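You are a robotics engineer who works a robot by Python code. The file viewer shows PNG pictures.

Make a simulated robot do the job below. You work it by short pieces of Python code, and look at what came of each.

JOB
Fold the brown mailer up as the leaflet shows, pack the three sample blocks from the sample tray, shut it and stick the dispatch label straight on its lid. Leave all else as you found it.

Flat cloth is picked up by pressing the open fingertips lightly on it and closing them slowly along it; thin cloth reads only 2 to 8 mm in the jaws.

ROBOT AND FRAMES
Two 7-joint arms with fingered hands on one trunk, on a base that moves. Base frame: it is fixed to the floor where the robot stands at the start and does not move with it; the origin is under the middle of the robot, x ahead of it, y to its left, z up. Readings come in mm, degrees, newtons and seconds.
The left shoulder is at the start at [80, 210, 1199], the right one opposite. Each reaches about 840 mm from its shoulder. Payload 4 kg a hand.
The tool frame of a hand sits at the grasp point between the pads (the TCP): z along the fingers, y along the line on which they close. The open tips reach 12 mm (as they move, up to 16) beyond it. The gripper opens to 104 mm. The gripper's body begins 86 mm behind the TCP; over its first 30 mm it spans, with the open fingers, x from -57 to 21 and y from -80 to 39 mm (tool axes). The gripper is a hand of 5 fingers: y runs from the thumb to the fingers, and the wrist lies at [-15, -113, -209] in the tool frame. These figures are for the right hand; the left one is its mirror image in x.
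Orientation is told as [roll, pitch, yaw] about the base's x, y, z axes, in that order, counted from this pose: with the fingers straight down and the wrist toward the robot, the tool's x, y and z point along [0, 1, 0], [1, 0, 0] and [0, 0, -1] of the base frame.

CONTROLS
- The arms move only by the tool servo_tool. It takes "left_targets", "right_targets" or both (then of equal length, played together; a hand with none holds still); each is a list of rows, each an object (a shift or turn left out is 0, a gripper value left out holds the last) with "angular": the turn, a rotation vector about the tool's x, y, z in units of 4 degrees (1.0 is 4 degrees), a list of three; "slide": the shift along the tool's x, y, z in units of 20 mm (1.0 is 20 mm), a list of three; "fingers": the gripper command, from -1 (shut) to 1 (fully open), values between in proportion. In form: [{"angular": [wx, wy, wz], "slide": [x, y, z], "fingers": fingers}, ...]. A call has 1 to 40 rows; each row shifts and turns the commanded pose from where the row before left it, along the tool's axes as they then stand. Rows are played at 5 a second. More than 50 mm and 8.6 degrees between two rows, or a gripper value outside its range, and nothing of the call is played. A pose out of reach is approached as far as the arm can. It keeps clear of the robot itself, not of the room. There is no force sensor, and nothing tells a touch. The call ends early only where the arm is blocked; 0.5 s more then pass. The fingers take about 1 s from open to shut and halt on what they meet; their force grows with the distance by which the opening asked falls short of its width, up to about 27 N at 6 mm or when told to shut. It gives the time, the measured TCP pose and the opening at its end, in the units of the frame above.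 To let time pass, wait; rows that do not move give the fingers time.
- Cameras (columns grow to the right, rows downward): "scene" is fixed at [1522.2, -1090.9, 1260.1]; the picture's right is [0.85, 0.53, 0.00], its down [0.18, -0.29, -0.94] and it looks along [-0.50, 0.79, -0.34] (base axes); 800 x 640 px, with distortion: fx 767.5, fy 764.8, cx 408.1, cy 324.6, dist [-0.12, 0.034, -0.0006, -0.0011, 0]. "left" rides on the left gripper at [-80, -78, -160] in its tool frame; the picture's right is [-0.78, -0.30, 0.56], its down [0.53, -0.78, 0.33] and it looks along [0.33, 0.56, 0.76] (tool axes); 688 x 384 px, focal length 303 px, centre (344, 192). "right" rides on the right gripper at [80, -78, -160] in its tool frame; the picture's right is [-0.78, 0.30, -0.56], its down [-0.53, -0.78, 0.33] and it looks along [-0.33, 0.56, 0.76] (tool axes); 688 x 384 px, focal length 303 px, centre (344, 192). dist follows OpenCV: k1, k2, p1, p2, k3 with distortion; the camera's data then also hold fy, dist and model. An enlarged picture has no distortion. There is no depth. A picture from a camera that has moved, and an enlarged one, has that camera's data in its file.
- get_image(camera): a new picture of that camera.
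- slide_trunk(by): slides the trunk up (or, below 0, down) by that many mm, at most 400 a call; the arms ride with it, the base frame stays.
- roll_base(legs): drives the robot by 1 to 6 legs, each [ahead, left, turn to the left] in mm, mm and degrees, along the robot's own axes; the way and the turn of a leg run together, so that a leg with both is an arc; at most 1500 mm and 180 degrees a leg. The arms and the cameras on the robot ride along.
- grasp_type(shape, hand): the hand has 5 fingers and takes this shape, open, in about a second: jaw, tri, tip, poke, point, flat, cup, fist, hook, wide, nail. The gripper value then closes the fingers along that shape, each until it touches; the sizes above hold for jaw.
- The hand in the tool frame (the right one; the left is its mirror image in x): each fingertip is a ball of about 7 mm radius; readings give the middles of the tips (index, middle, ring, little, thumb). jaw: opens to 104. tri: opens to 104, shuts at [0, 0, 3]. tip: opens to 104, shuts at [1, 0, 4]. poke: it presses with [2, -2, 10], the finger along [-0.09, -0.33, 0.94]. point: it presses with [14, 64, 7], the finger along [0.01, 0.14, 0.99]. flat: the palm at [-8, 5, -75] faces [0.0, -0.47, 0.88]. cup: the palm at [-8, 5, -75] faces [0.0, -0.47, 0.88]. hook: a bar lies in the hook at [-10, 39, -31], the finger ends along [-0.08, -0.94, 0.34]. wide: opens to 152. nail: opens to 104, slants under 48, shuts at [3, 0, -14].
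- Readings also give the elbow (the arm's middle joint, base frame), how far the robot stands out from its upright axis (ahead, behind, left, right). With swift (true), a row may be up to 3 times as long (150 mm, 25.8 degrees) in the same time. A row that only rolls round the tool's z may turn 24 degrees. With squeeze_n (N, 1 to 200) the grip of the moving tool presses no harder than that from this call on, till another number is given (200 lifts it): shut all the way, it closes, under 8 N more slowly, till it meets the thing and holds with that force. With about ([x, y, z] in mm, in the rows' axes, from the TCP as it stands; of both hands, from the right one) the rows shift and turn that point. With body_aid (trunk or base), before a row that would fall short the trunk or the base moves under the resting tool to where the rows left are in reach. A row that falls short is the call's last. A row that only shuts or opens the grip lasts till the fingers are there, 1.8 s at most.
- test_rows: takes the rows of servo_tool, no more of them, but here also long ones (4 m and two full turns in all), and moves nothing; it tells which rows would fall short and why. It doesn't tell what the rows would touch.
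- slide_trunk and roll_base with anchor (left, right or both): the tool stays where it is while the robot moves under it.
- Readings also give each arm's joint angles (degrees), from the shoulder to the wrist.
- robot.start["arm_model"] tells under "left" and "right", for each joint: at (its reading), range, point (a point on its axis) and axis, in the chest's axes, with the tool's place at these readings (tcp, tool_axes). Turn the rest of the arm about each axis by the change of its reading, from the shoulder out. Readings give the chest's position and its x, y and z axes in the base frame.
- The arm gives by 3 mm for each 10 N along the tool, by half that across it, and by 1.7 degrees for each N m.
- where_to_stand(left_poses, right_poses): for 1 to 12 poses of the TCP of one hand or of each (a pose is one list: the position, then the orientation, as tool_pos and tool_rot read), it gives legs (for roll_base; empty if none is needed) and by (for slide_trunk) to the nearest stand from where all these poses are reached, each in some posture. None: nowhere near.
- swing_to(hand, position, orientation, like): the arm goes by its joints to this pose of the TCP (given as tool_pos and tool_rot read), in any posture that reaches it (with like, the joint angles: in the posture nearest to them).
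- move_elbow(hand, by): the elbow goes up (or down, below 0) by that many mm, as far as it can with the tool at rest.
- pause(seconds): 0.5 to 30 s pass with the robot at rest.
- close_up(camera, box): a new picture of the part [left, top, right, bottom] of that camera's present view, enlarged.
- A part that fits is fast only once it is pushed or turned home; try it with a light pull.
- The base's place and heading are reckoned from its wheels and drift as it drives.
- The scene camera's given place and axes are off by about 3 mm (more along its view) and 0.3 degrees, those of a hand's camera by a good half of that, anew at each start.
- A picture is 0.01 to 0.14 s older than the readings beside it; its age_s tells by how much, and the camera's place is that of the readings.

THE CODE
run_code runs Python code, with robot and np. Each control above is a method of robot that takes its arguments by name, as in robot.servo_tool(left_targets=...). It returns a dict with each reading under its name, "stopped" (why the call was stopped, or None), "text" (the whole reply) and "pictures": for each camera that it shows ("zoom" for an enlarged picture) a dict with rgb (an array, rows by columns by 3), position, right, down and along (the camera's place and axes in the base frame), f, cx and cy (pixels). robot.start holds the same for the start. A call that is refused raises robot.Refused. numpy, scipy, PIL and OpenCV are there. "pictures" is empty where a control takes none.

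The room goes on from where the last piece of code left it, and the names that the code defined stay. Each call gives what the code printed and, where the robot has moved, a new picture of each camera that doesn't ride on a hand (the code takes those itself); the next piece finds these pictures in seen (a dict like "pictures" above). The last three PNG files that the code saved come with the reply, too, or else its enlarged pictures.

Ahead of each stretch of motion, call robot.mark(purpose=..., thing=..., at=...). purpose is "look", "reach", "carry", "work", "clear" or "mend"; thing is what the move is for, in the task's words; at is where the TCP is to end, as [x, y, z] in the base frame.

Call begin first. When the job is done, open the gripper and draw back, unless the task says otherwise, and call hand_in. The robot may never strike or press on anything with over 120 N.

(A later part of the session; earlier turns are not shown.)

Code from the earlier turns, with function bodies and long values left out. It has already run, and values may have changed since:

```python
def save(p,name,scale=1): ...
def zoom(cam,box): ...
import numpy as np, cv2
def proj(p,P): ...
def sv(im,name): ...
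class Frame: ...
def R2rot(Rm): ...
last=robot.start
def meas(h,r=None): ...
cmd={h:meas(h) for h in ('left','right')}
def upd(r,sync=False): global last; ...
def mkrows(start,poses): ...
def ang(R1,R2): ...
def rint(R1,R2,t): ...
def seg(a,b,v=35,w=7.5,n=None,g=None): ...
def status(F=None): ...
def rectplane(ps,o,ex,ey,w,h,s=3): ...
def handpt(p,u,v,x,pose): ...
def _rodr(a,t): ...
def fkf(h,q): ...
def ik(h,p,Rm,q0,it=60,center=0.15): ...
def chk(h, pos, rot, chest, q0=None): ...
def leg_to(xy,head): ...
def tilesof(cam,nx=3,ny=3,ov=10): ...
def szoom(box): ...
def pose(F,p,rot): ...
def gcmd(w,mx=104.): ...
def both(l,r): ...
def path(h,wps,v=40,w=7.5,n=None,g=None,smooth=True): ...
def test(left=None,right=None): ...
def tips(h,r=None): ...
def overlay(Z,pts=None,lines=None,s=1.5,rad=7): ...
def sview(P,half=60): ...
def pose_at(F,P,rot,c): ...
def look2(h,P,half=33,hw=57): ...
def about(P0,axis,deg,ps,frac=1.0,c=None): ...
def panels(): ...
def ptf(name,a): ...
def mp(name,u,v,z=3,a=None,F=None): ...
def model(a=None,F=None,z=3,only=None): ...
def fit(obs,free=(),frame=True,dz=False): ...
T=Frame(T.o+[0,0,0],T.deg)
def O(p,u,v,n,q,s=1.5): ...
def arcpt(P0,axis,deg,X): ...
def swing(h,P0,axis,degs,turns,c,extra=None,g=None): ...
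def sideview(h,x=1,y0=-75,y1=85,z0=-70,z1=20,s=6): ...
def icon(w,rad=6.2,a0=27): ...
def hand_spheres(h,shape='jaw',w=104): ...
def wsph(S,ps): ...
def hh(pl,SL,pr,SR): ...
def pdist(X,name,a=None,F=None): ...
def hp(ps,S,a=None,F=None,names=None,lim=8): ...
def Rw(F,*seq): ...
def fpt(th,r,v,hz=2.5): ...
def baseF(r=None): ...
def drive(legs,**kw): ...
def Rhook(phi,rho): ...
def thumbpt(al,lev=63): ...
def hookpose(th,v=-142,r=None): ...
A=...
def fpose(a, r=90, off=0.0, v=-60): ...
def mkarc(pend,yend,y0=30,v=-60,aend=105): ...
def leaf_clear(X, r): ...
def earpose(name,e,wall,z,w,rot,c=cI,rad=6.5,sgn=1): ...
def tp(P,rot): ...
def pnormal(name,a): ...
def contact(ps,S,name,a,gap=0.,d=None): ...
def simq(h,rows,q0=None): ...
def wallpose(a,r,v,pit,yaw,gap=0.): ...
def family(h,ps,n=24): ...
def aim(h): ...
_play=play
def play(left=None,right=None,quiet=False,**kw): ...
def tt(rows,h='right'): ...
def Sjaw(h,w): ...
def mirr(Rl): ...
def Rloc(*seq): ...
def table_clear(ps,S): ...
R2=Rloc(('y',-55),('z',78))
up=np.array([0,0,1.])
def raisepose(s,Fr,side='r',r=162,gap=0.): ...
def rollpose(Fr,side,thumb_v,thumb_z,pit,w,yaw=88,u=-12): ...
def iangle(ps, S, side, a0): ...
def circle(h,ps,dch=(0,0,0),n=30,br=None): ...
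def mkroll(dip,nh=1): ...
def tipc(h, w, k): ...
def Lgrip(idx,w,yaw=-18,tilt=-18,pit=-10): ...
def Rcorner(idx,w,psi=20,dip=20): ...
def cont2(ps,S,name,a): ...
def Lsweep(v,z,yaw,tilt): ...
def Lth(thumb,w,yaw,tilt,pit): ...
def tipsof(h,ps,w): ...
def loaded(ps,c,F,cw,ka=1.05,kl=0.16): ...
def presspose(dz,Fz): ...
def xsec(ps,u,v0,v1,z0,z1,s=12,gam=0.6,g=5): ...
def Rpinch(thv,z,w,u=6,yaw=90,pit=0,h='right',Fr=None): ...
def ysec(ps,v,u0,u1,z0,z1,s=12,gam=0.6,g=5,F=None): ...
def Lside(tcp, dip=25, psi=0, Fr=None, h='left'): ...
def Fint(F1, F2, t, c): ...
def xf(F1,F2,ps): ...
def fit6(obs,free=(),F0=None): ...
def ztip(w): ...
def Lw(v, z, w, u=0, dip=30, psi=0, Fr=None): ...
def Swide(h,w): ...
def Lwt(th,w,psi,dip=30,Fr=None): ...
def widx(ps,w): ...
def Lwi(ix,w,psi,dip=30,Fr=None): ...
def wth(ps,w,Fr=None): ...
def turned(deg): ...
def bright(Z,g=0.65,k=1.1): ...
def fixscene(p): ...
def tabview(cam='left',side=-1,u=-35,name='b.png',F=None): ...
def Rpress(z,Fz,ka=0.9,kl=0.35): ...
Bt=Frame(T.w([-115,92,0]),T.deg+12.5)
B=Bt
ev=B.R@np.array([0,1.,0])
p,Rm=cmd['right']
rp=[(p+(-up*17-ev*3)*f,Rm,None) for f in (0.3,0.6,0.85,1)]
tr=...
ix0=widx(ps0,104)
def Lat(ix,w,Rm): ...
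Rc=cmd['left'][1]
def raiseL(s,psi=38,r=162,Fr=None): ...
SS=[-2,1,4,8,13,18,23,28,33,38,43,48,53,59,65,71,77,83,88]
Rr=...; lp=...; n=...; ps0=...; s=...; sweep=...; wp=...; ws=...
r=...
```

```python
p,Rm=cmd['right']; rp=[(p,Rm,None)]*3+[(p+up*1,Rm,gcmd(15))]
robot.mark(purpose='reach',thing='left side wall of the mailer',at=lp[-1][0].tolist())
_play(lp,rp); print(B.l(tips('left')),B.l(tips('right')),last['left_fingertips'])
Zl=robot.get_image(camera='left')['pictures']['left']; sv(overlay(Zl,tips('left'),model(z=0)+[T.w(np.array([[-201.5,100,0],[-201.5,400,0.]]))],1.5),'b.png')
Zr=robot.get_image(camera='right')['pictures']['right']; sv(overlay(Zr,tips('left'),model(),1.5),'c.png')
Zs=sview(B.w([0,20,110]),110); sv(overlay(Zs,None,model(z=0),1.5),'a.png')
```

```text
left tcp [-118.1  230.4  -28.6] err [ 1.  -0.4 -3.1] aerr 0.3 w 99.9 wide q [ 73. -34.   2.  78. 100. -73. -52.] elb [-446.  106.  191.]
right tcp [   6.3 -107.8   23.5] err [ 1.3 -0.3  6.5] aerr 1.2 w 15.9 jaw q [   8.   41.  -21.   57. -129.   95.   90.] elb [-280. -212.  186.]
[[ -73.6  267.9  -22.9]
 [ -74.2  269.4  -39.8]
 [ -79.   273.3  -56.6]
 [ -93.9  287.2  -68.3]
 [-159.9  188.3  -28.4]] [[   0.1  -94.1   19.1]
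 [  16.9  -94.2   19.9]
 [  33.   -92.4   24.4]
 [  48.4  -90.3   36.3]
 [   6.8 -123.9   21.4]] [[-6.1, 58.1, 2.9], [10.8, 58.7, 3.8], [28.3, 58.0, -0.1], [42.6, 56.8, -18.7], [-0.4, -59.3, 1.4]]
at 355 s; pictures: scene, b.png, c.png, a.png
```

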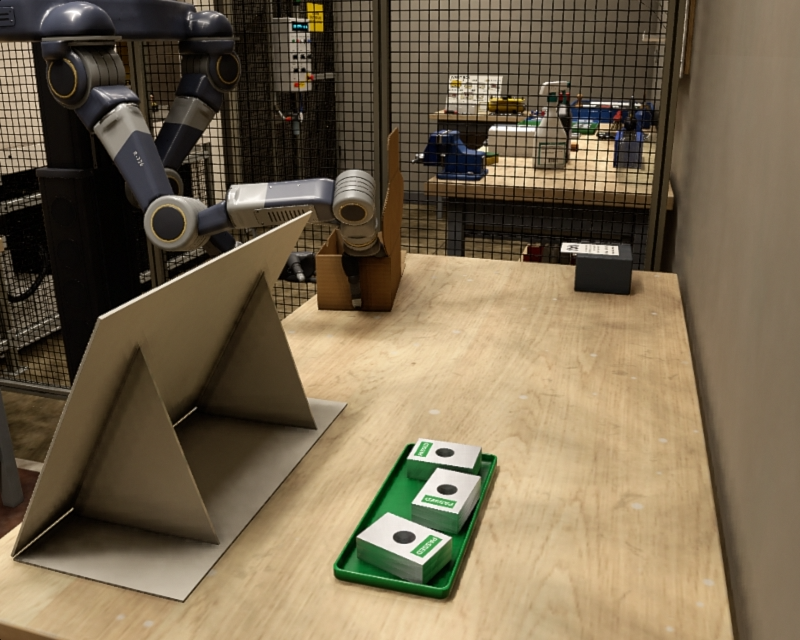

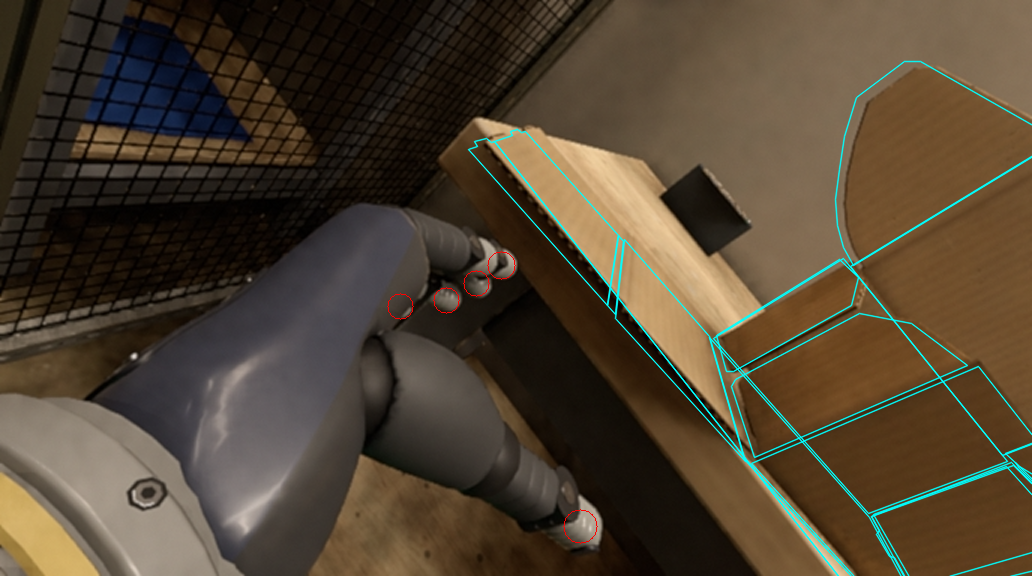

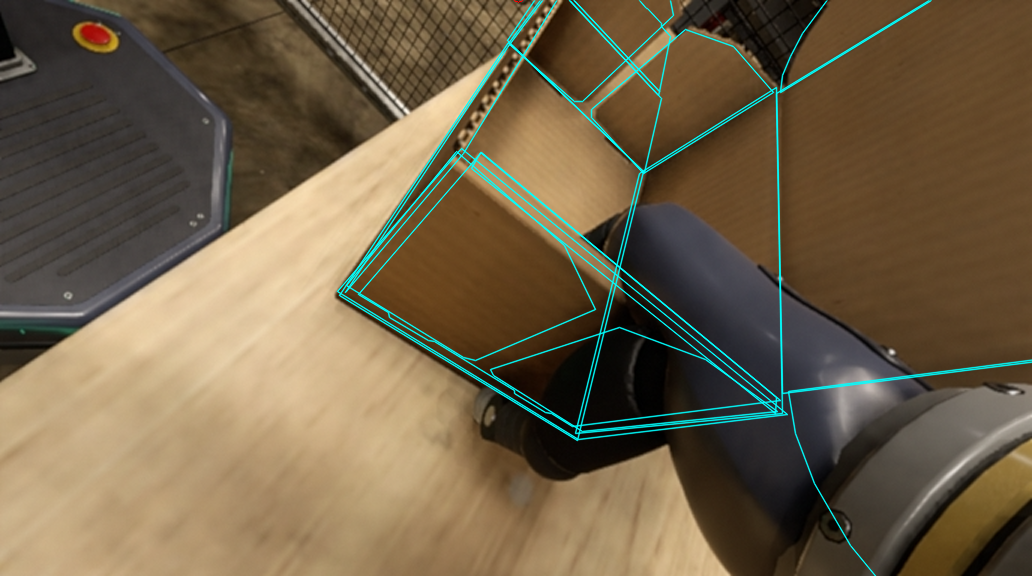

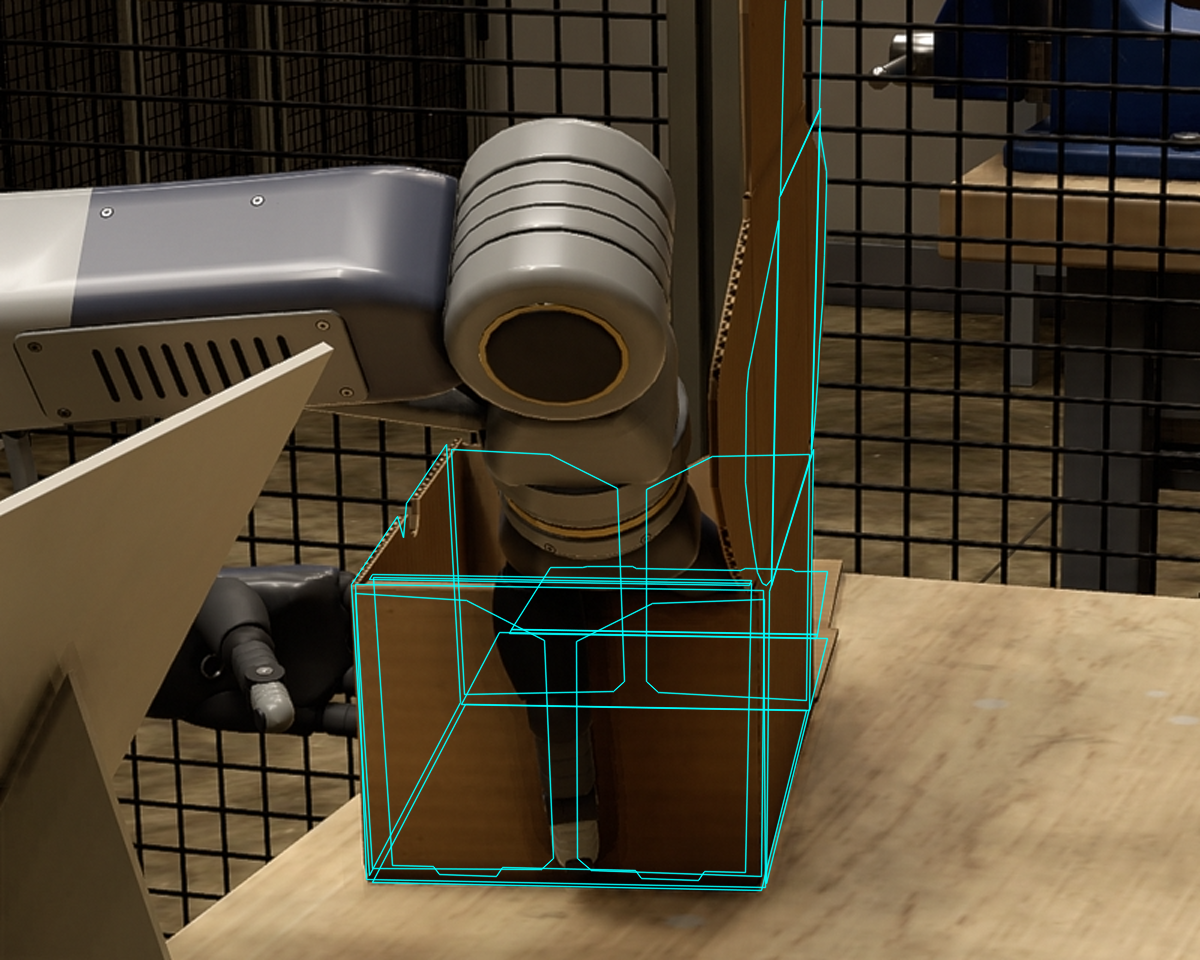

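```python
Zw=sview(B.w([67,100,150]),60); save(Zw,'a.png',1.5)
obs=[O(Zs,765,890,'base',(68.5,-109,0)),O(Zs,369,881,'base',(-68.5,-109,1)),O(Zs,842,564,'Il',(61,319.5,1.5)),O(Zs,837,633,'Sl',(68.5,211.5,1.5)),O(Zs,745,195,'D',(300,-97,1.5)),O(Zs,713,385,'Wr',(256,-191.5,1.5)),O(Zs,461,441,'F',(-170,104.5,1.5)),O(Zs,821,178,'Wl',(256,191.5,0)),
O(Zl,866,101,'Wl',(228,191.5,3)),O(Zl,915,68,'Wl',(256,191.5,3)),O(Zl,483,146,'Il',(-61,319.5,1.5)),O(Zl,612,297,'Sl',(-68.5,211.5,1.5)),O(Zl,852,262,'K',(170,104.5,1.5)),O(Zl,985,372,'F',(-170,104.5,1.5)),
O(Zr,337,295,'base',(-68.5,-109,1)),O(Zr,779,91,'K',(170,104.5,3)),O(Zr,685,30,'EKl',(151,167.5,1.5))]
F6,a6=fit6(obs,free=('F','K','D','Wl','Wr','EKl','Sl'))
for q in ((179,128),(199,160),(228,191.5),(256,191.5),(292,96.5)): print(q,F6.l(mp('Wl',*q,3,a6,F6)))
Zz=zoom('left',[520,20,688,200]); sv(overlay(Zz,None,model(a6,F6),1.5),'b.png')
```

```text
fit [-112.    89.2    1.6] turn 11.56 roll 0.1 pitch -0.2 {'F': 88.9, 'K': 91.0, 'D': -0.3, 'Wl': 1.3, 'Wr': 0.8, 'EKl': 82.8, 'Sl': 0.2} res [0.3 1.1 0.3 1.3 0.4 1.7 1.2 1.1 0.1 1.9 0.6 9.5 0.6 4.6 3.4 1.3 0.5]
(179, 128) [ 62.8 128.  113.5]
(199, 160) [ 61.9 160.  133.4]
(228, 191.5) [ 60.8 191.4 162.4]
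(256, 191.5) [ 60.5 191.4 190.4]
(292, 96.5) [ 62.1  96.5 226.5]
at 355 s; pictures: a.png, b.png
```

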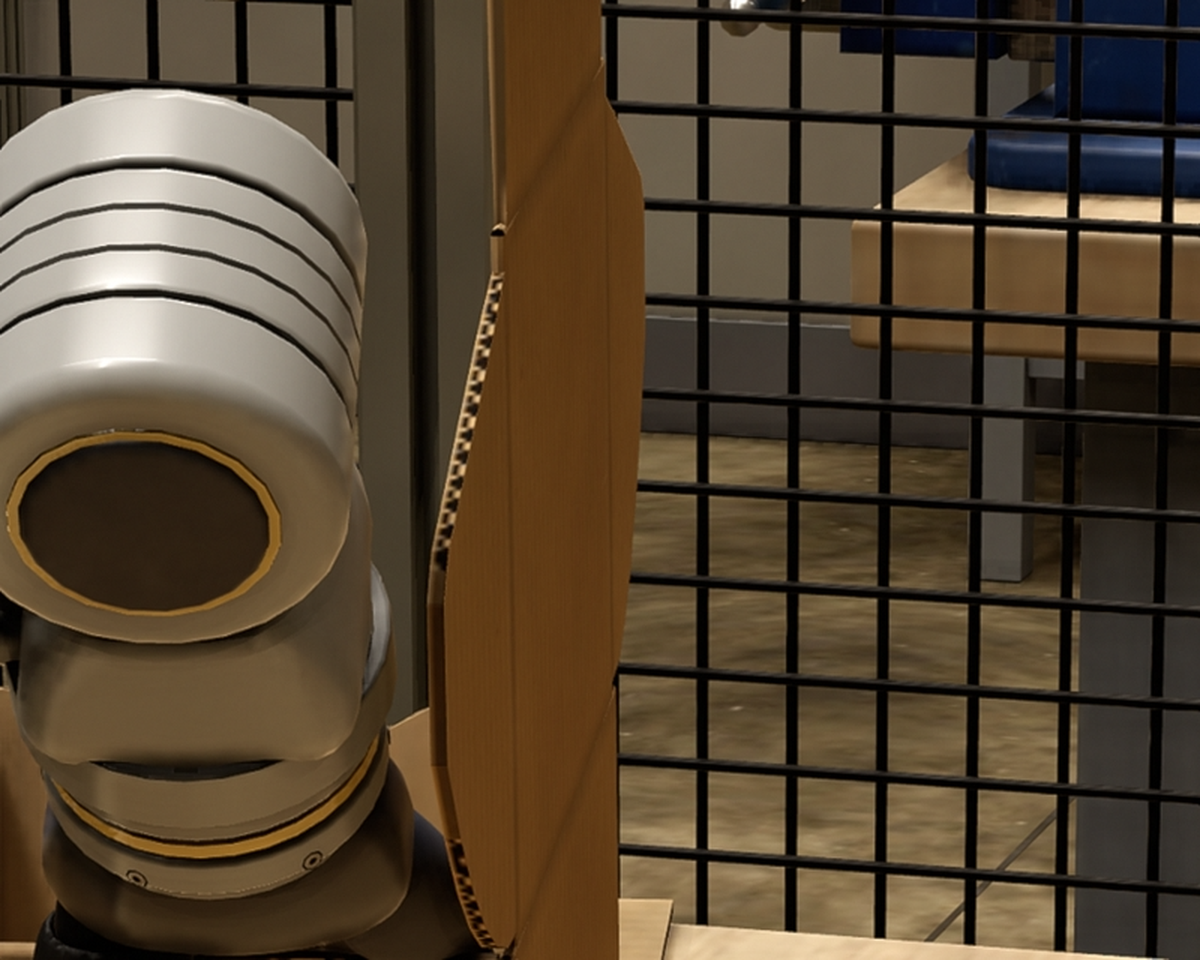

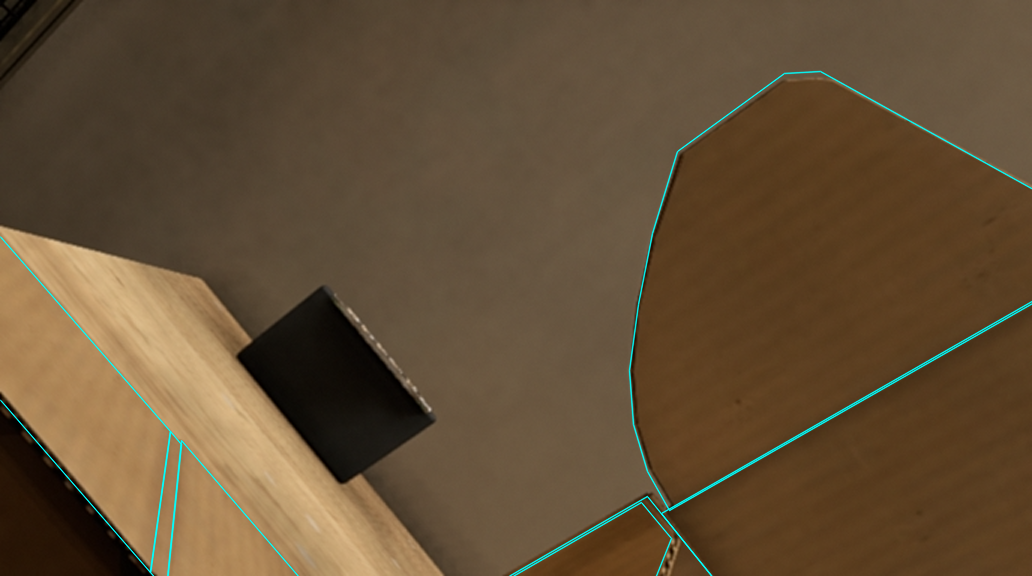

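```python
B=Frame(F6.o*[1,1,0]+[0,0,T.o[2]],F6.deg); A.update({k:a6[k] for k in ('K','D','Wl','Wr')}); A['F']=90; eu=B.R@np.array([1.,0,0]); ev=B.R@np.array([0,1.,0])
print(B.l(tips('right')),B.l(cmd['right'][0]))
p,Rm=cmd['right']; b0=(p+up*5+ev*1,Rm); pv=B.w([7,-104,22])
rp=[b0+(-1,),b0+(None,)]+[about(pv,ev,d,b0)+(None,) for d in (1.5,3,4.5)]
b1=rp[-1][:2]; rp+=[(b1[0]-up*d-ev*d*0.15,b1[1],None) for d in (5,10,13)]
s=tt(rp); print(s)
if 'every' in s:
    robot.mark(purpose='work',thing='mailer: hold it down and tip the lid clear',at=rp[-1][0].tolist())
    _play(right=rp); print(B.l(tips('right')))
    Zs=sview(B.w([0,20,110]),110); sv(overlay(Zs,None,model(dict(A,K=90,D=0,Wl=0,Wr=0),z=0),1.5),'a.png')
```

```text
[[  -0.7  -90.8   19.1]
 [  16.1  -90.7   19.9]
 [  32.2  -88.5   24.4]
 [  47.5  -86.2   36.3]
 [   6.5 -120.5   21.4]] [   4.4 -104.1   17. ]
every row is in reach
left tcp [-126.8  233.1  -28.5] err [-1.6  1.  -3. ] aerr 0.3 w 99.9 wide q [ 73. -34.   2.  78. 100. -73. -52.] elb [-450.  102.  191.]
right tcp [   4.7 -102.4   25.3] err [ 0.3  2.7 16.1] aerr 3.4 w 1.3 jaw q [   7.   43.  -22.   52. -128.   96.   90.] elb [-268. -216.  196.]
[[  -2.9  -95.    21.7]
 [  15.9  -95.3   20.3]
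 [  31.3  -94.8   24.7]
 [  47.8  -95.6   36.3]
 [   3.8 -114.    22.4]]
at 357 s; pictures: scene, a.png
```

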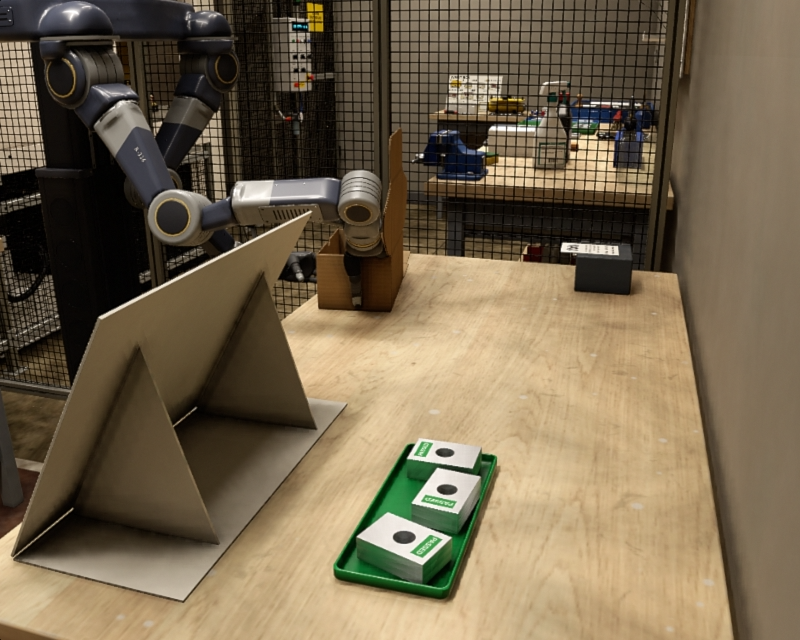

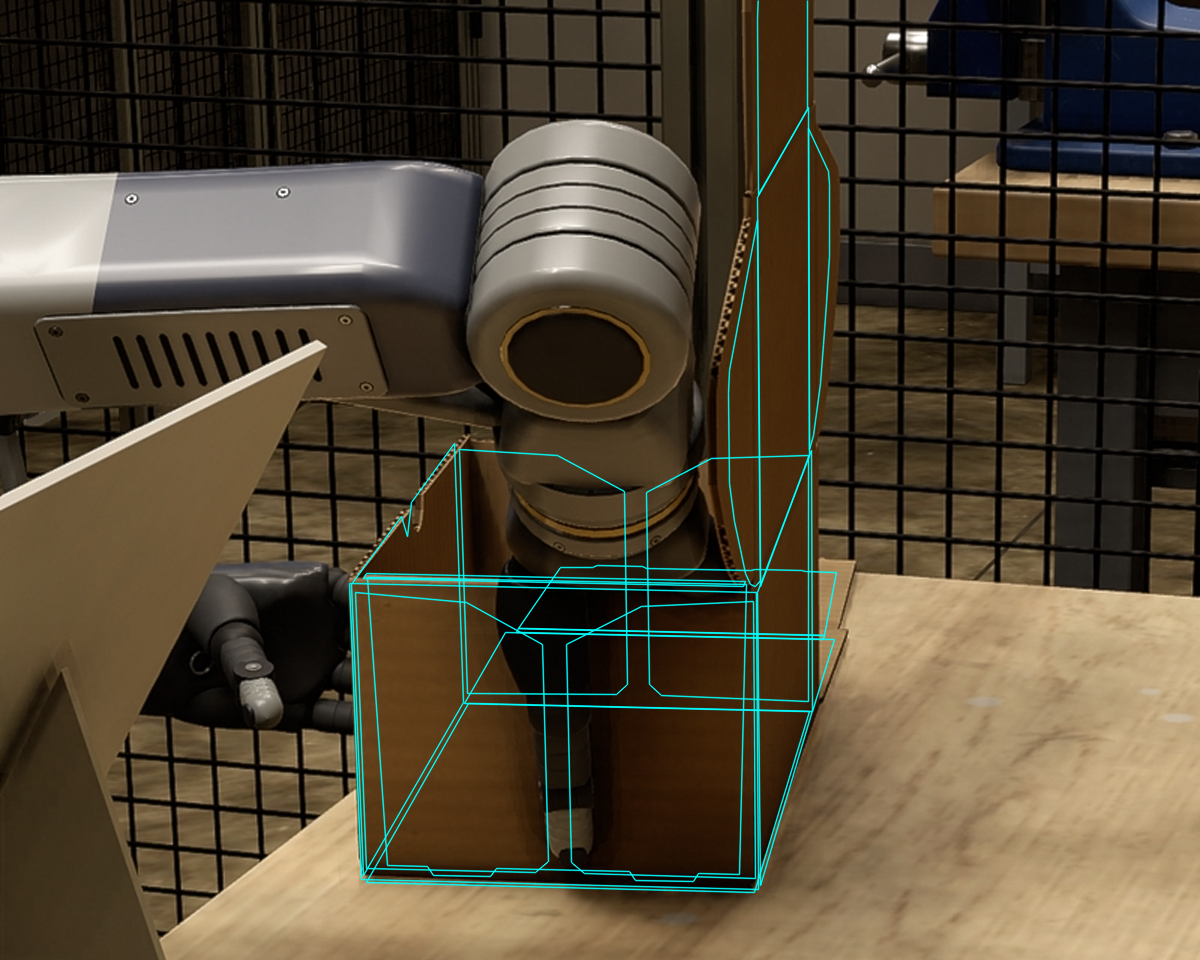

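```python
Zw=sview(B.w([67,60,130]),75); save(Zw,'a.png',1.5)
Zl=robot.get_image(camera='left')['pictures']['left']; sv(overlay(Zl,tips('left'),[T.w(np.array([[-201.5,100,0],[-201.5,400,0.]]))],1.5),'b.png')
Zr=robot.get_image(camera='right')['pictures']['right']; save(Zr,'c.png',1.5)
```

```text
at 357 s; pictures: a.png, b.png, c.png
```

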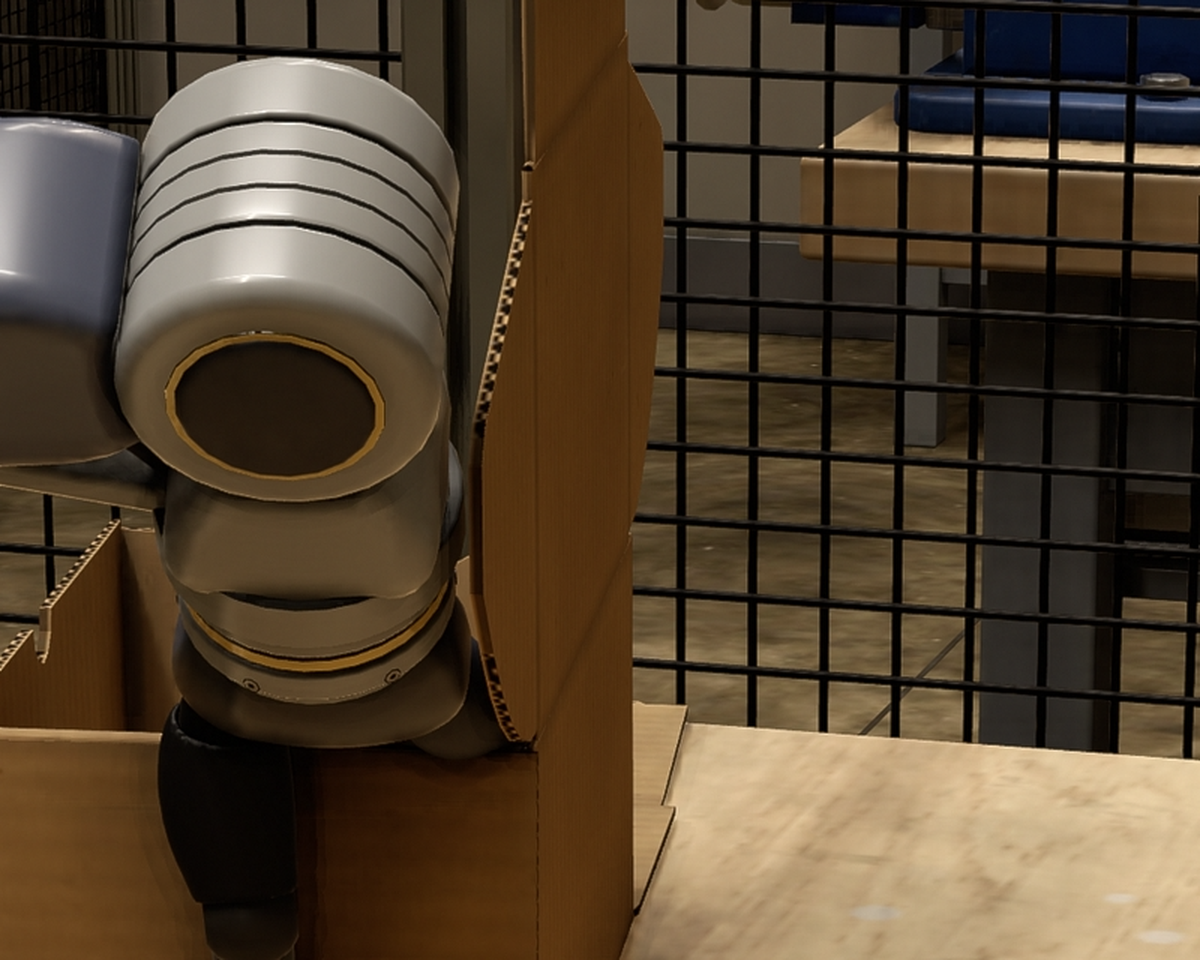

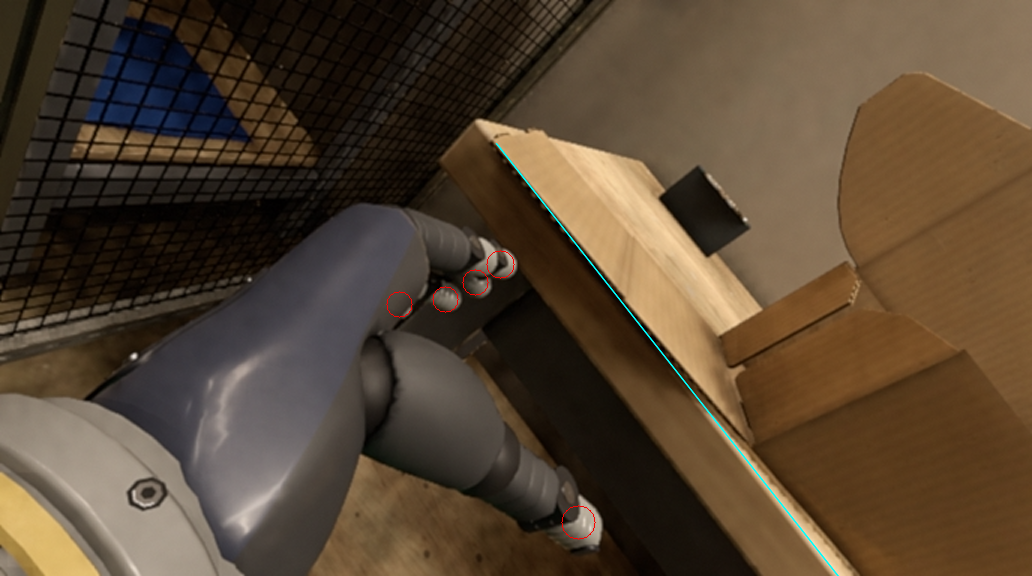

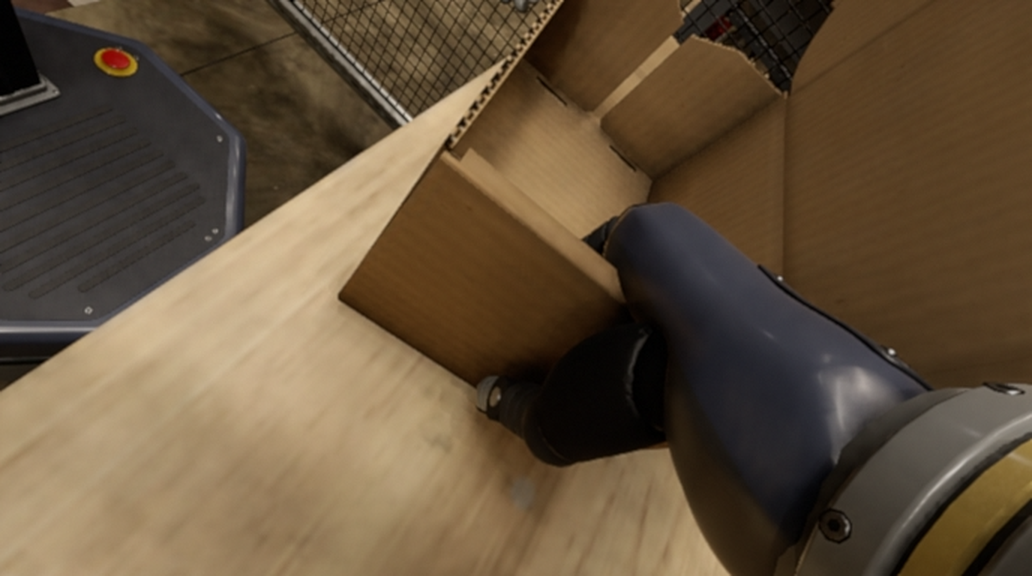

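```python
obs=[O(Zw,538,753,'Sr',(68.5,-211.5,0)),O(Zw,632,535,'K',(170,104.5,0)),O(Zw,635,913,'K',(68,104.5,0)),O(Zw,533,166,'D',(300,-97,0)),O(Zw,627,33,'D',(300,97,0)),O(Zw,662,140,'Wl',(256,191.5,0)),O(Zw,662,240,'Wl',(228,191.5,0)),O(Zw,675,807,'Sl',(68.5,211.5,3)),O(Zw,687,706,'Il',(61,319.5,3)),O(Zw,119,521,'F',(-170,104.5,3)),
O(Zs,760,891,'base',(68.5,-109,0)),O(Zs,364,880,'base',(-68.5,-109,1)),O(Zl,859,107,'Wl',(228,191.5,3)),O(Zl,903,75,'Wl',(256,191.5,3)),O(Zl,493,140,'Il',(-61,319.5,1.5)),O(Zl,848,263,'K',(170,104.5,1.5)),O(Zl,965,351,'F',(-170,104.5,0)),O(Zr,339,297,'base',(-68.5,-109,1)),O(Zr,785,93,'K',(170,104.5,3))]
F6,a6=fit6(obs,free=('F','K','D','Wl','Sl'))
for q in ((179,128),(199,160),(228,191.5),(256,191.5),(292,96.5)): print(q,F6.l(mp('Wl',*q,3,a6,F6)))
print([T.l(mp('Il',u,v,0,a6,F6)).round(1) for u,v in ((-62.5,270),(-61.5,300),(-61,319))])
```

```text
fit [-109.9   89.8    2. ] turn 10.38 roll 0.6 pitch 0.3 {'F': 89.1, 'K': 91.0, 'D': -0.6, 'Wl': 0.3, 'Sl': -0.4} res [1.  0.2 0.8 0.9 0.6 0.4 1.6 1.5 0.8 0.5 1.  2.  0.3 1.9 1.9 1.2 0.7 4.5 0.5]
(179, 128) [ 63.4 128.  113.5]
(199, 160) [ 63.1 160.  133.5]
(228, 191.5) [ 62.7 191.5 162.5]
(256, 191.5) [ 62.5 191.5 190.5]
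(292, 96.5) [ 62.7  96.5 226.5]
[array([-220. ,  344.1,    3.8]), array([-224.4,  373.8,    3.9]), array([-227.4,  392.6,    4. ])]
at 357 s; pictures: none, as the robot has not moved
```

```python
B=Frame(F6.o*[1,1,0]+[0,0,T.o[2]],F6.deg); A.update(K=91,D=-0.6,Wl=0.3,F=90); eu=B.R@np.array([1.,0,0]); ev=B.R@np.array([0,1.,0])
def raiseL(s,psi=44,Fr=None):
    Fr=Fr or B; f=np.interp(s,[0,12,50,88],[0,0.04,0.55,1]); Rm=rint(Lside([0,0,0],8,psi,Fr)[1],Fr.R@mirr(R2),f); c=np.array([-6,58.5,3.])
    r=np.interp(s,[10,45,88],[186,172,158]); u=np.interp(s,[0,9,18,40,88],[-53,-53,-45,-28,-14]); ss=np.radians(s); d=7.5
    return (Fr.w([u,107.5+r*np.cos(ss)+d*np.sin(ss),1.5+r*np.sin(ss)-d*np.cos(ss)])-Rm@c,Rm)
ps0=raiseL(-4.5); print(widx(cmd['left'],104),widx(ps0,104))
lp=[(ps0[0]-eu*12-ev*8,ps0[1],None),ps0+(None,)]+[raiseL(s)+(None,) for s in [-2,1,4,8,12,17,22,27,32,37,42,47,52,56,60,63,66]]
print([round(table_clear(r[:2],Sjaw('left',104))) for r in lp])
s=tt(lp+[raiseL(x)+(None,) for x in (72,78,84,88)],'left'); print(s)
if 'every' in s:
    robot.mark(purpose='work',thing='left side wall of the mailer: raise',at=lp[-1][0].tolist())
    _play(left=lp); print(B.l(tips('left')),last['left_fingertips'][0],B.l(tips('right'))[[0,4]])
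    a2=dict(A,Sl=60,Pl=7,Il=7,EFl=90,EKl=90)
    Zl=robot.get_image(camera='left')['pictures']['left']; sv(overlay(Zl,tips('left'),model(a2,z=0),1.5),'b.png')
    Zr=robot.get_image(camera='right')['pictures']['right']; sv(overlay(Zr,tips('left'),model(a2),1.5),'c.png')
    Zw=sview(B.w([30,60,130]),90); sv(overlay(Zw,None,model(a2,z=0,only=['Sl','Pl','Il']),1.5),'a.png')
```

```text
[-88.5 269.1 -20. ] [-52.6 292.7 -20.6]
[17, 7, 7, 7, 8, 8, 8, 10, 18, 31, 44, 56, 62, 57, 53, 49, 46, 45, 44]
every row is in reach
left tcp [-46.5 203.  100.5] err [-1.9  2.1  1.2] aerr 0.6 w 101.4 wide q [ 57.   1. -12.  76. 100. -97. -79.] elb [-382.  249.  123.]
right tcp [   4.9 -102.6   24.9] err [ 0.5  2.5 15.7] aerr 3.4 w 1.3 jaw q [   7.   43.  -21.   53. -128.   96.   90.] elb [-268. -219.  193.]
[[-23.  184.  150.6]
 [ -8.3 189.8 144.6]
 [  5.1 200.4 139.1]
 [ 12.  222.8 140.3]
 [-74.9 215.9  50.1]] [-6.1, 58.1, 2.9] [[  -4.1  -95.1   21.4]
 [   3.9 -112.3   21.3]]
at 361 s; pictures: scene, b.png, c.png, a.png
```

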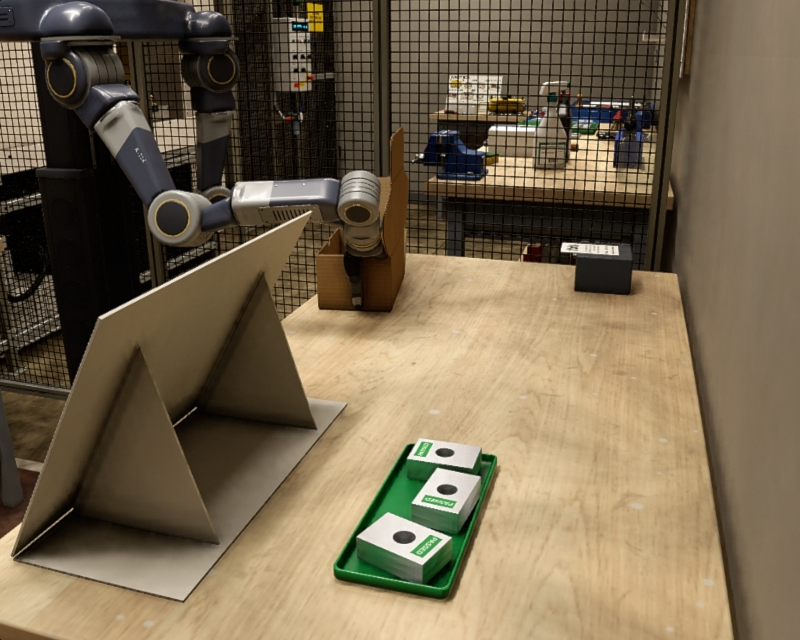

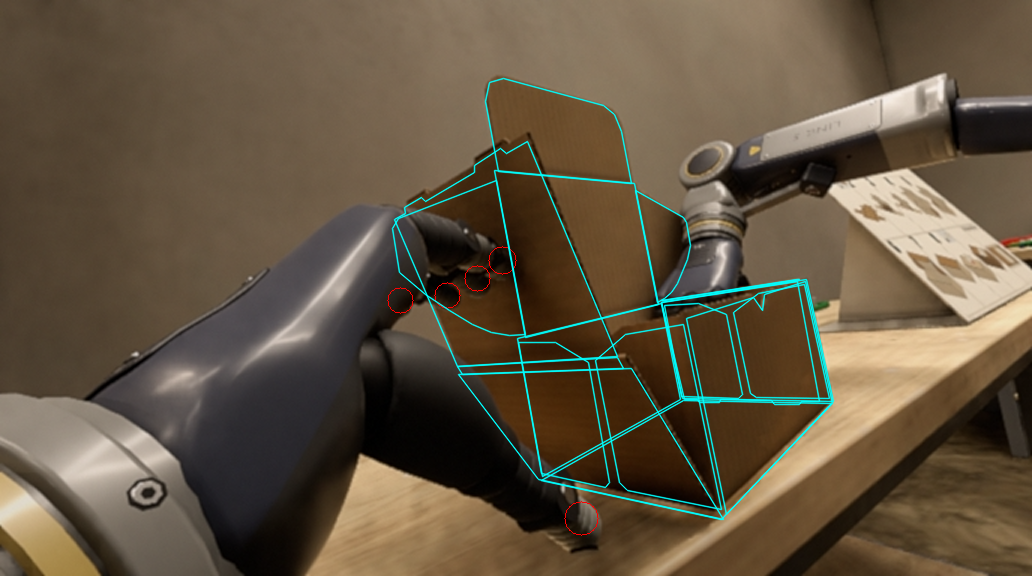

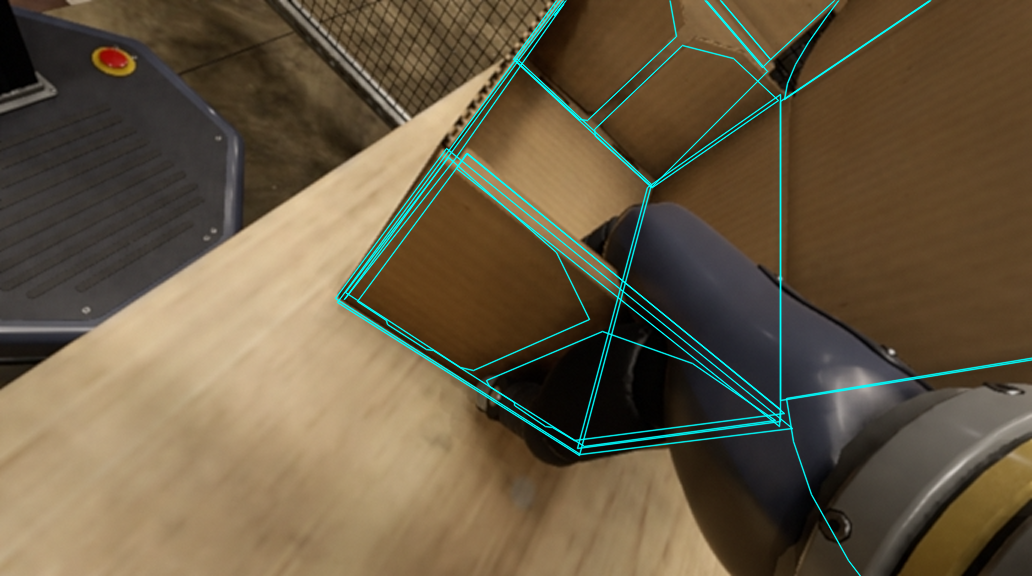

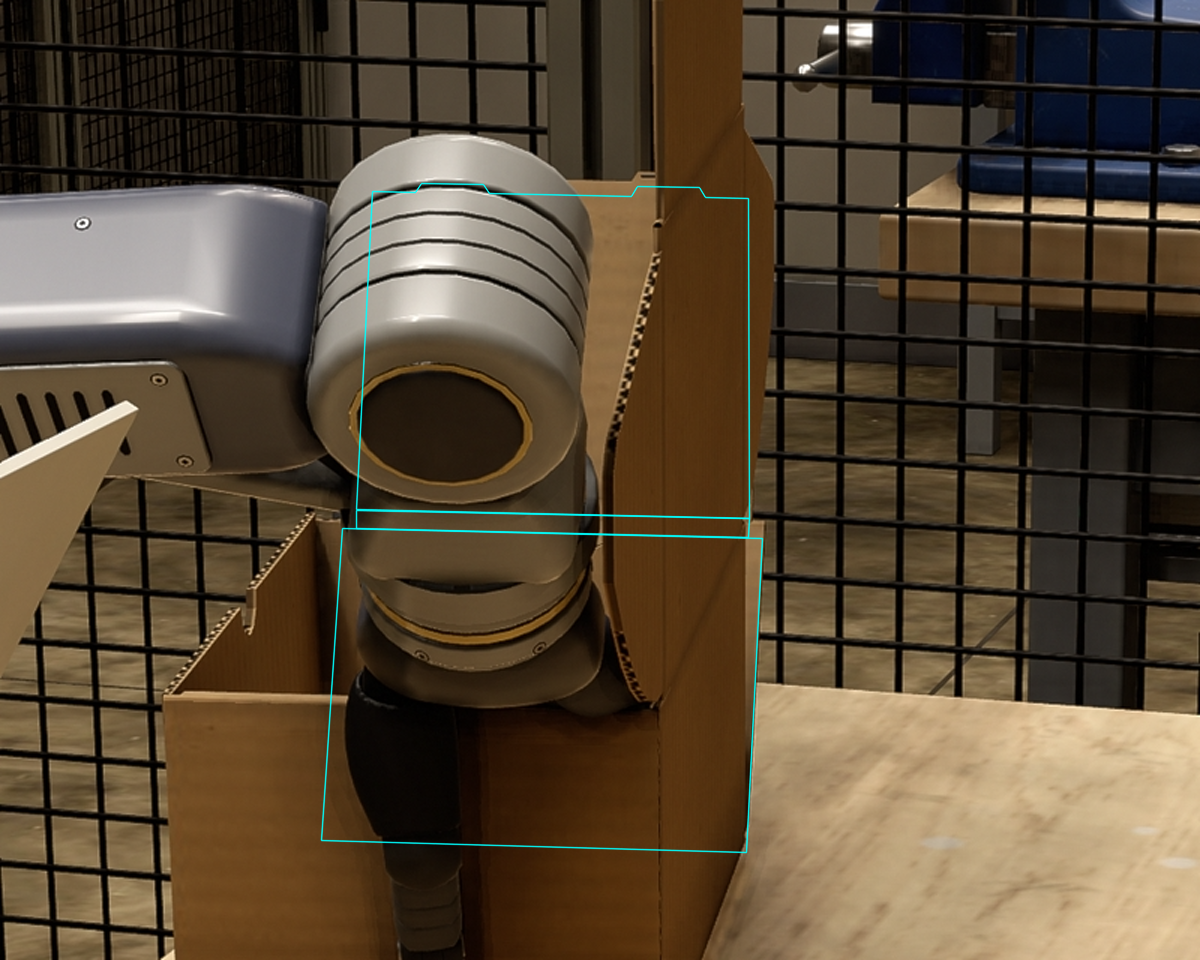

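```python
def Lroll(iv,iz,p,w,yaw=88,u=-9):
    Rm=B.R@mirr(Rloc(('y',-p),('z',yaw))); return (B.w([u,iv,iz])-Rm@tipc('left',w,0),Rm)
def idx_t(t,r):
    th=np.radians(min(t/2,62)); H=np.array([107.5-6*np.sin(th),105.5+6*np.cos(th)]); tt_=np.radians(t)
    return H+r*np.array([-np.sin(tt_),np.cos(tt_)])+8*np.array([np.cos(tt_),np.sin(tt_)])
lp=[]; ws=[]; As=[]
for s_,w in ((71,101),(77,98),(83,95),(88,92)):
    ps=raiseL(s_); lp.append((ps[0]+ps[1]@np.array([0,(104-w)/2,0]),ps[1],gcmd(w,152))); ws.append(w); As.append(dict(A,Sl=s_-2,Pl=4,Il=4))
keys=[(8,48,55,89,79),(20,48,55,86,80),(32,48,54,83,81),(44,49,52,80,82),(56,50,50,77,83),(68,51,46,74,84),(80,53,41,71,85),(92,55,36,68,86),(103,57,30,65,87),(113,59,24,62,88),(122,62,18,59,88),(130,65,13,55,89),(137,68,8,52,89),(143,71,4,48,89),(148,74,2,45,89),(152,76,0,42,89)]
for t,r,p_,w,yaw in keys:
    iv,iz=idx_t(t,r); lp.append(Lroll(iv,iz,p_,w,yaw,u=np.interp(t,[0,100],[-14,-9]))+(gcmd(w,152),)); ws.append(w); As.append(dict(A,Sl=90,Pl=min(t/2,62),Il=t-min(t/2,62)))
for r,w,a in zip(lp,ws,As): print(tipsof('left',r,w),{k:v[0] for k,v in hp(r[:2],Sjaw('left',w),a,lim=9).items()},round(table_clear(r[:2],Sjaw('left',w))))
fin=[Rpinch(117,38,w,u=-2,yaw=89.5,h='left')+(None,) for w in (30,9)]+[Rpinch(117,12,9,u=-2,yaw=89.5,h='left')+(None,)]
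r=robot.test_rows(left_targets=mkrows(cmd['left'],lp+fin)); print(r['text'][:400])
for q,e,P in simq('left',lp+fin)[::3]: print(q.round(),round(e,1),T.l(P[3]).round())
```

```text
[array([-18.8, 167.7, 154.1]), array([-61.2, 208.1,  53.9])] {'Il': 2.1} 47
[array([-17.1, 150.9, 157.7]), array([-46.9, 200.3,  60.4])] {'Il': 1.9} 53
[array([-15.4, 134.1, 159.4]), array([-32.7, 191. ,  66.7])] {'Il': 1.7} 59
[array([-13.9, 120.2, 159.6]), array([-20.9, 181.9,  72.2])] {'Il': 1.5} 65
[array([-13.6, 108.3, 160.1]), array([-19.2, 168.4,  75.2])] {'Il': 0.7} 68
[array([-13. ,  97.6, 159.3]), array([-17.2, 156.1,  76.8])] {'Il': 0.7} 69
[array([-12.4,  87.2, 156.2]), array([-15.5, 145.4,  77.2])] {'Il': 0.7} 70
[array([-11.8,  77. , 151.9]), array([-14.1, 136.1,  77.3])] {'Il': 0.7} 70
[array([-11.2,  67.7, 145.4]), array([-12.5, 127.5,  75.2])] {'Il': 0.4} 68
[array([-10.6,  59.9, 137. ]), array([-11.1, 122.3,  73.3])] {'EFl': 4.8, 'Sl': 5.7, 'Il': -0.0} 66
[array([-10. ,  52.8, 127.2]), array([ -9.7, 118.3,  71.1])] {'EFl': 0.7, 'EKl': 7.4, 'Sl': 1.7, 'Il': -0.4} 64
[array([ -9.4,  47.9, 115.7]), array([ -8.1, 115.6,  67.4])] {'EFl': -2.1, 'EKl': 4.8, 'Sl': -1.0, 'Il': -0.6} 60
[array([ -9. ,  45.5, 104.2]), array([ -6.6, 115.2,  64.6])] {'EFl': -2.6, 'EKl': 3.3, 'Sl': -1.4, 'Il': -0.7} 57
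[array([-9. , 45.1, 93.1]), array([ -5.5, 115.8,  62.3])] {'EFl': -2.1, 'EKl': 2.6, 'Sl': -0.8, 'Il': -0.7} 55
[array([-9. , 45.4, 82.3]), array([ -5.5, 116.1,  59.9])] {'EFl': -1.8, 'EKl': 2.8, 'Sl': -0.5, 'Il': -0.8} 52
[array([-9. , 47.3, 72.7]), array([ -4.2, 115.7,  57.4])] {'EFl': -2.3, 'EKl': 1.5, 'Sl': -0.9, 'Il': -0.6} 50
[array([-9., 50., 64.]), array([ -4.2, 116.5,  55.2])] {'EFl': -1.5, 'EKl': 2.0, 'Sl': -0.1, 'Il': -0.6} 48
[array([-9. , 53.1, 56.4]), array([ -4.1, 116.1,  52.5])] {'EFl': -1.9, 'EKl': 1.8, 'Sl': -0.5, 'Pl': 8.6, 'Il': -0.6} 45
[array([-9. , 56.2, 49.8]), array([ -4. , 116.3,  48.2])] {'EFl': -1.7, 'EKl': 1.9, 'Sl': -0.3, 'Pl': 5.6, 'Il': -0.6} 41
[array([-9. , 59.5, 45. ]), array([ -4. , 116.6,  45.5])] {'EFl': -1.4, 'EKl': 2.1, 'Sl': -0.0, 'Pl': 3.7, 'Il': -0.5} 38
every row is in reach
left fingertips at the last pose, as now bent (base frame): [[647.0, 121.0, 809.0], [662.0, 129.0, 808.0], [677.0, 137.0, 812.0], [690.0, 145.0, 831.0], [597.0, 228.0, 811.0]]
[ 54.   4. -13.  77.  99. -97. -82.] 0.0 [-526.  280.  125.]
[ 52.  14. -25.  76.  98. -95. -91.] 0.0 [-496.  325.  130.]
[ 52.  16. -34.  76. 100. -90. -90.] 0.0 [-491.  336.  133.]
[ 51.  20. -42.  77.  96. -85. -87.] 0.0 [-479.  353.  138.]
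[ 51.  27. -53.  81.  86. -80. -77.] 0.0 [-456.  384.  153.]
[ 49.  37. -65.  83.  78. -76. -64.] 0.0 [-423.  420.  181.]
[ 47.  44. -73.  83.  73. -73. -55.] 0.0 [-397.  438.  206.]
[ 49.  46. -77.  82.  75. -72. -57.] 0.0 [-399.  449.  214.]
at 361 s; pictures: scene
```

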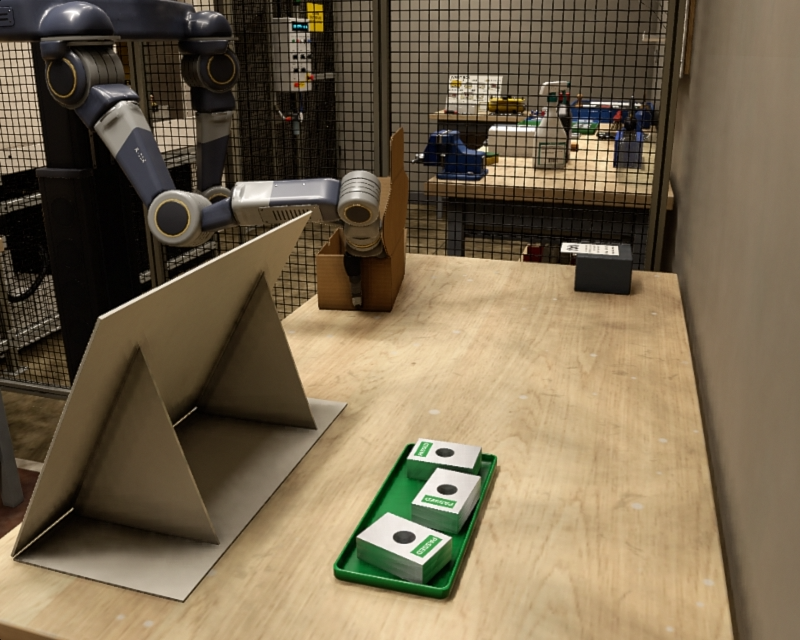

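```python
robot.mark(purpose='work',thing='left inner side panel: roll over',at=lp[11][0].tolist())
_play(left=lp[:12]); print(B.l(tips('left')),last['left_fingertips'],B.l(tips('right'))[[0,4]])
a2=As[11]; a2.update(EFl=90,EKl=90)
Zl=robot.get_image(camera='left')['pictures']['left']; sv(overlay(Zl,tips('left'),model(a2,z=0,only=['Sl','Pl','Il']),1.5),'b.png')
Zr=robot.get_image(camera='right')['pictures']['right']; sv(overlay(Zr,tips('left'),model(a2,z=0,only=['Sl','Pl','Il']),1.5),'c.png')
c=proj(Zl,B.w([-64,104,104]))[0]; save(bright(zoom('left',[c[0]-50,c[1]-28,c[0]+50,c[1]+28])),'a.png',1.3)
```

```text
left tcp [-8.1 85.4 96.2] err [-2.2  2.2  2.1] aerr 0.4 w 66.8 wide q [ 39.  20. -30.  81.  82. -88. -81.] elb [-303.  305.  138.]
right tcp [   7.7 -103.5   24.8] err [ 3.3  1.6 15.6] aerr 3.5 w 1.3 jaw q [   7.   43.  -22.   53. -128.   96.   90.] elb [-266. -221.  195.]
[[-11.4  51.7 115.7]
 [  5.3  50.9 117.4]
 [ 21.   55.9 118.2]
 [ 36.1  63.3 130.4]
 [ -9.8 115.8  69.8]] [[-5.7, 38.5, 4.0], [10.9, 41.1, 3.9], [27.0, 38.4, 1.1], [42.6, 40.5, -12.5], [0.4, -40.1, 3.3]] [[  -0.   -95.5   21.5]
 [   6.7 -114.7   21.9]]
at 364 s; pictures: scene, b.png, c.png, a.png
```

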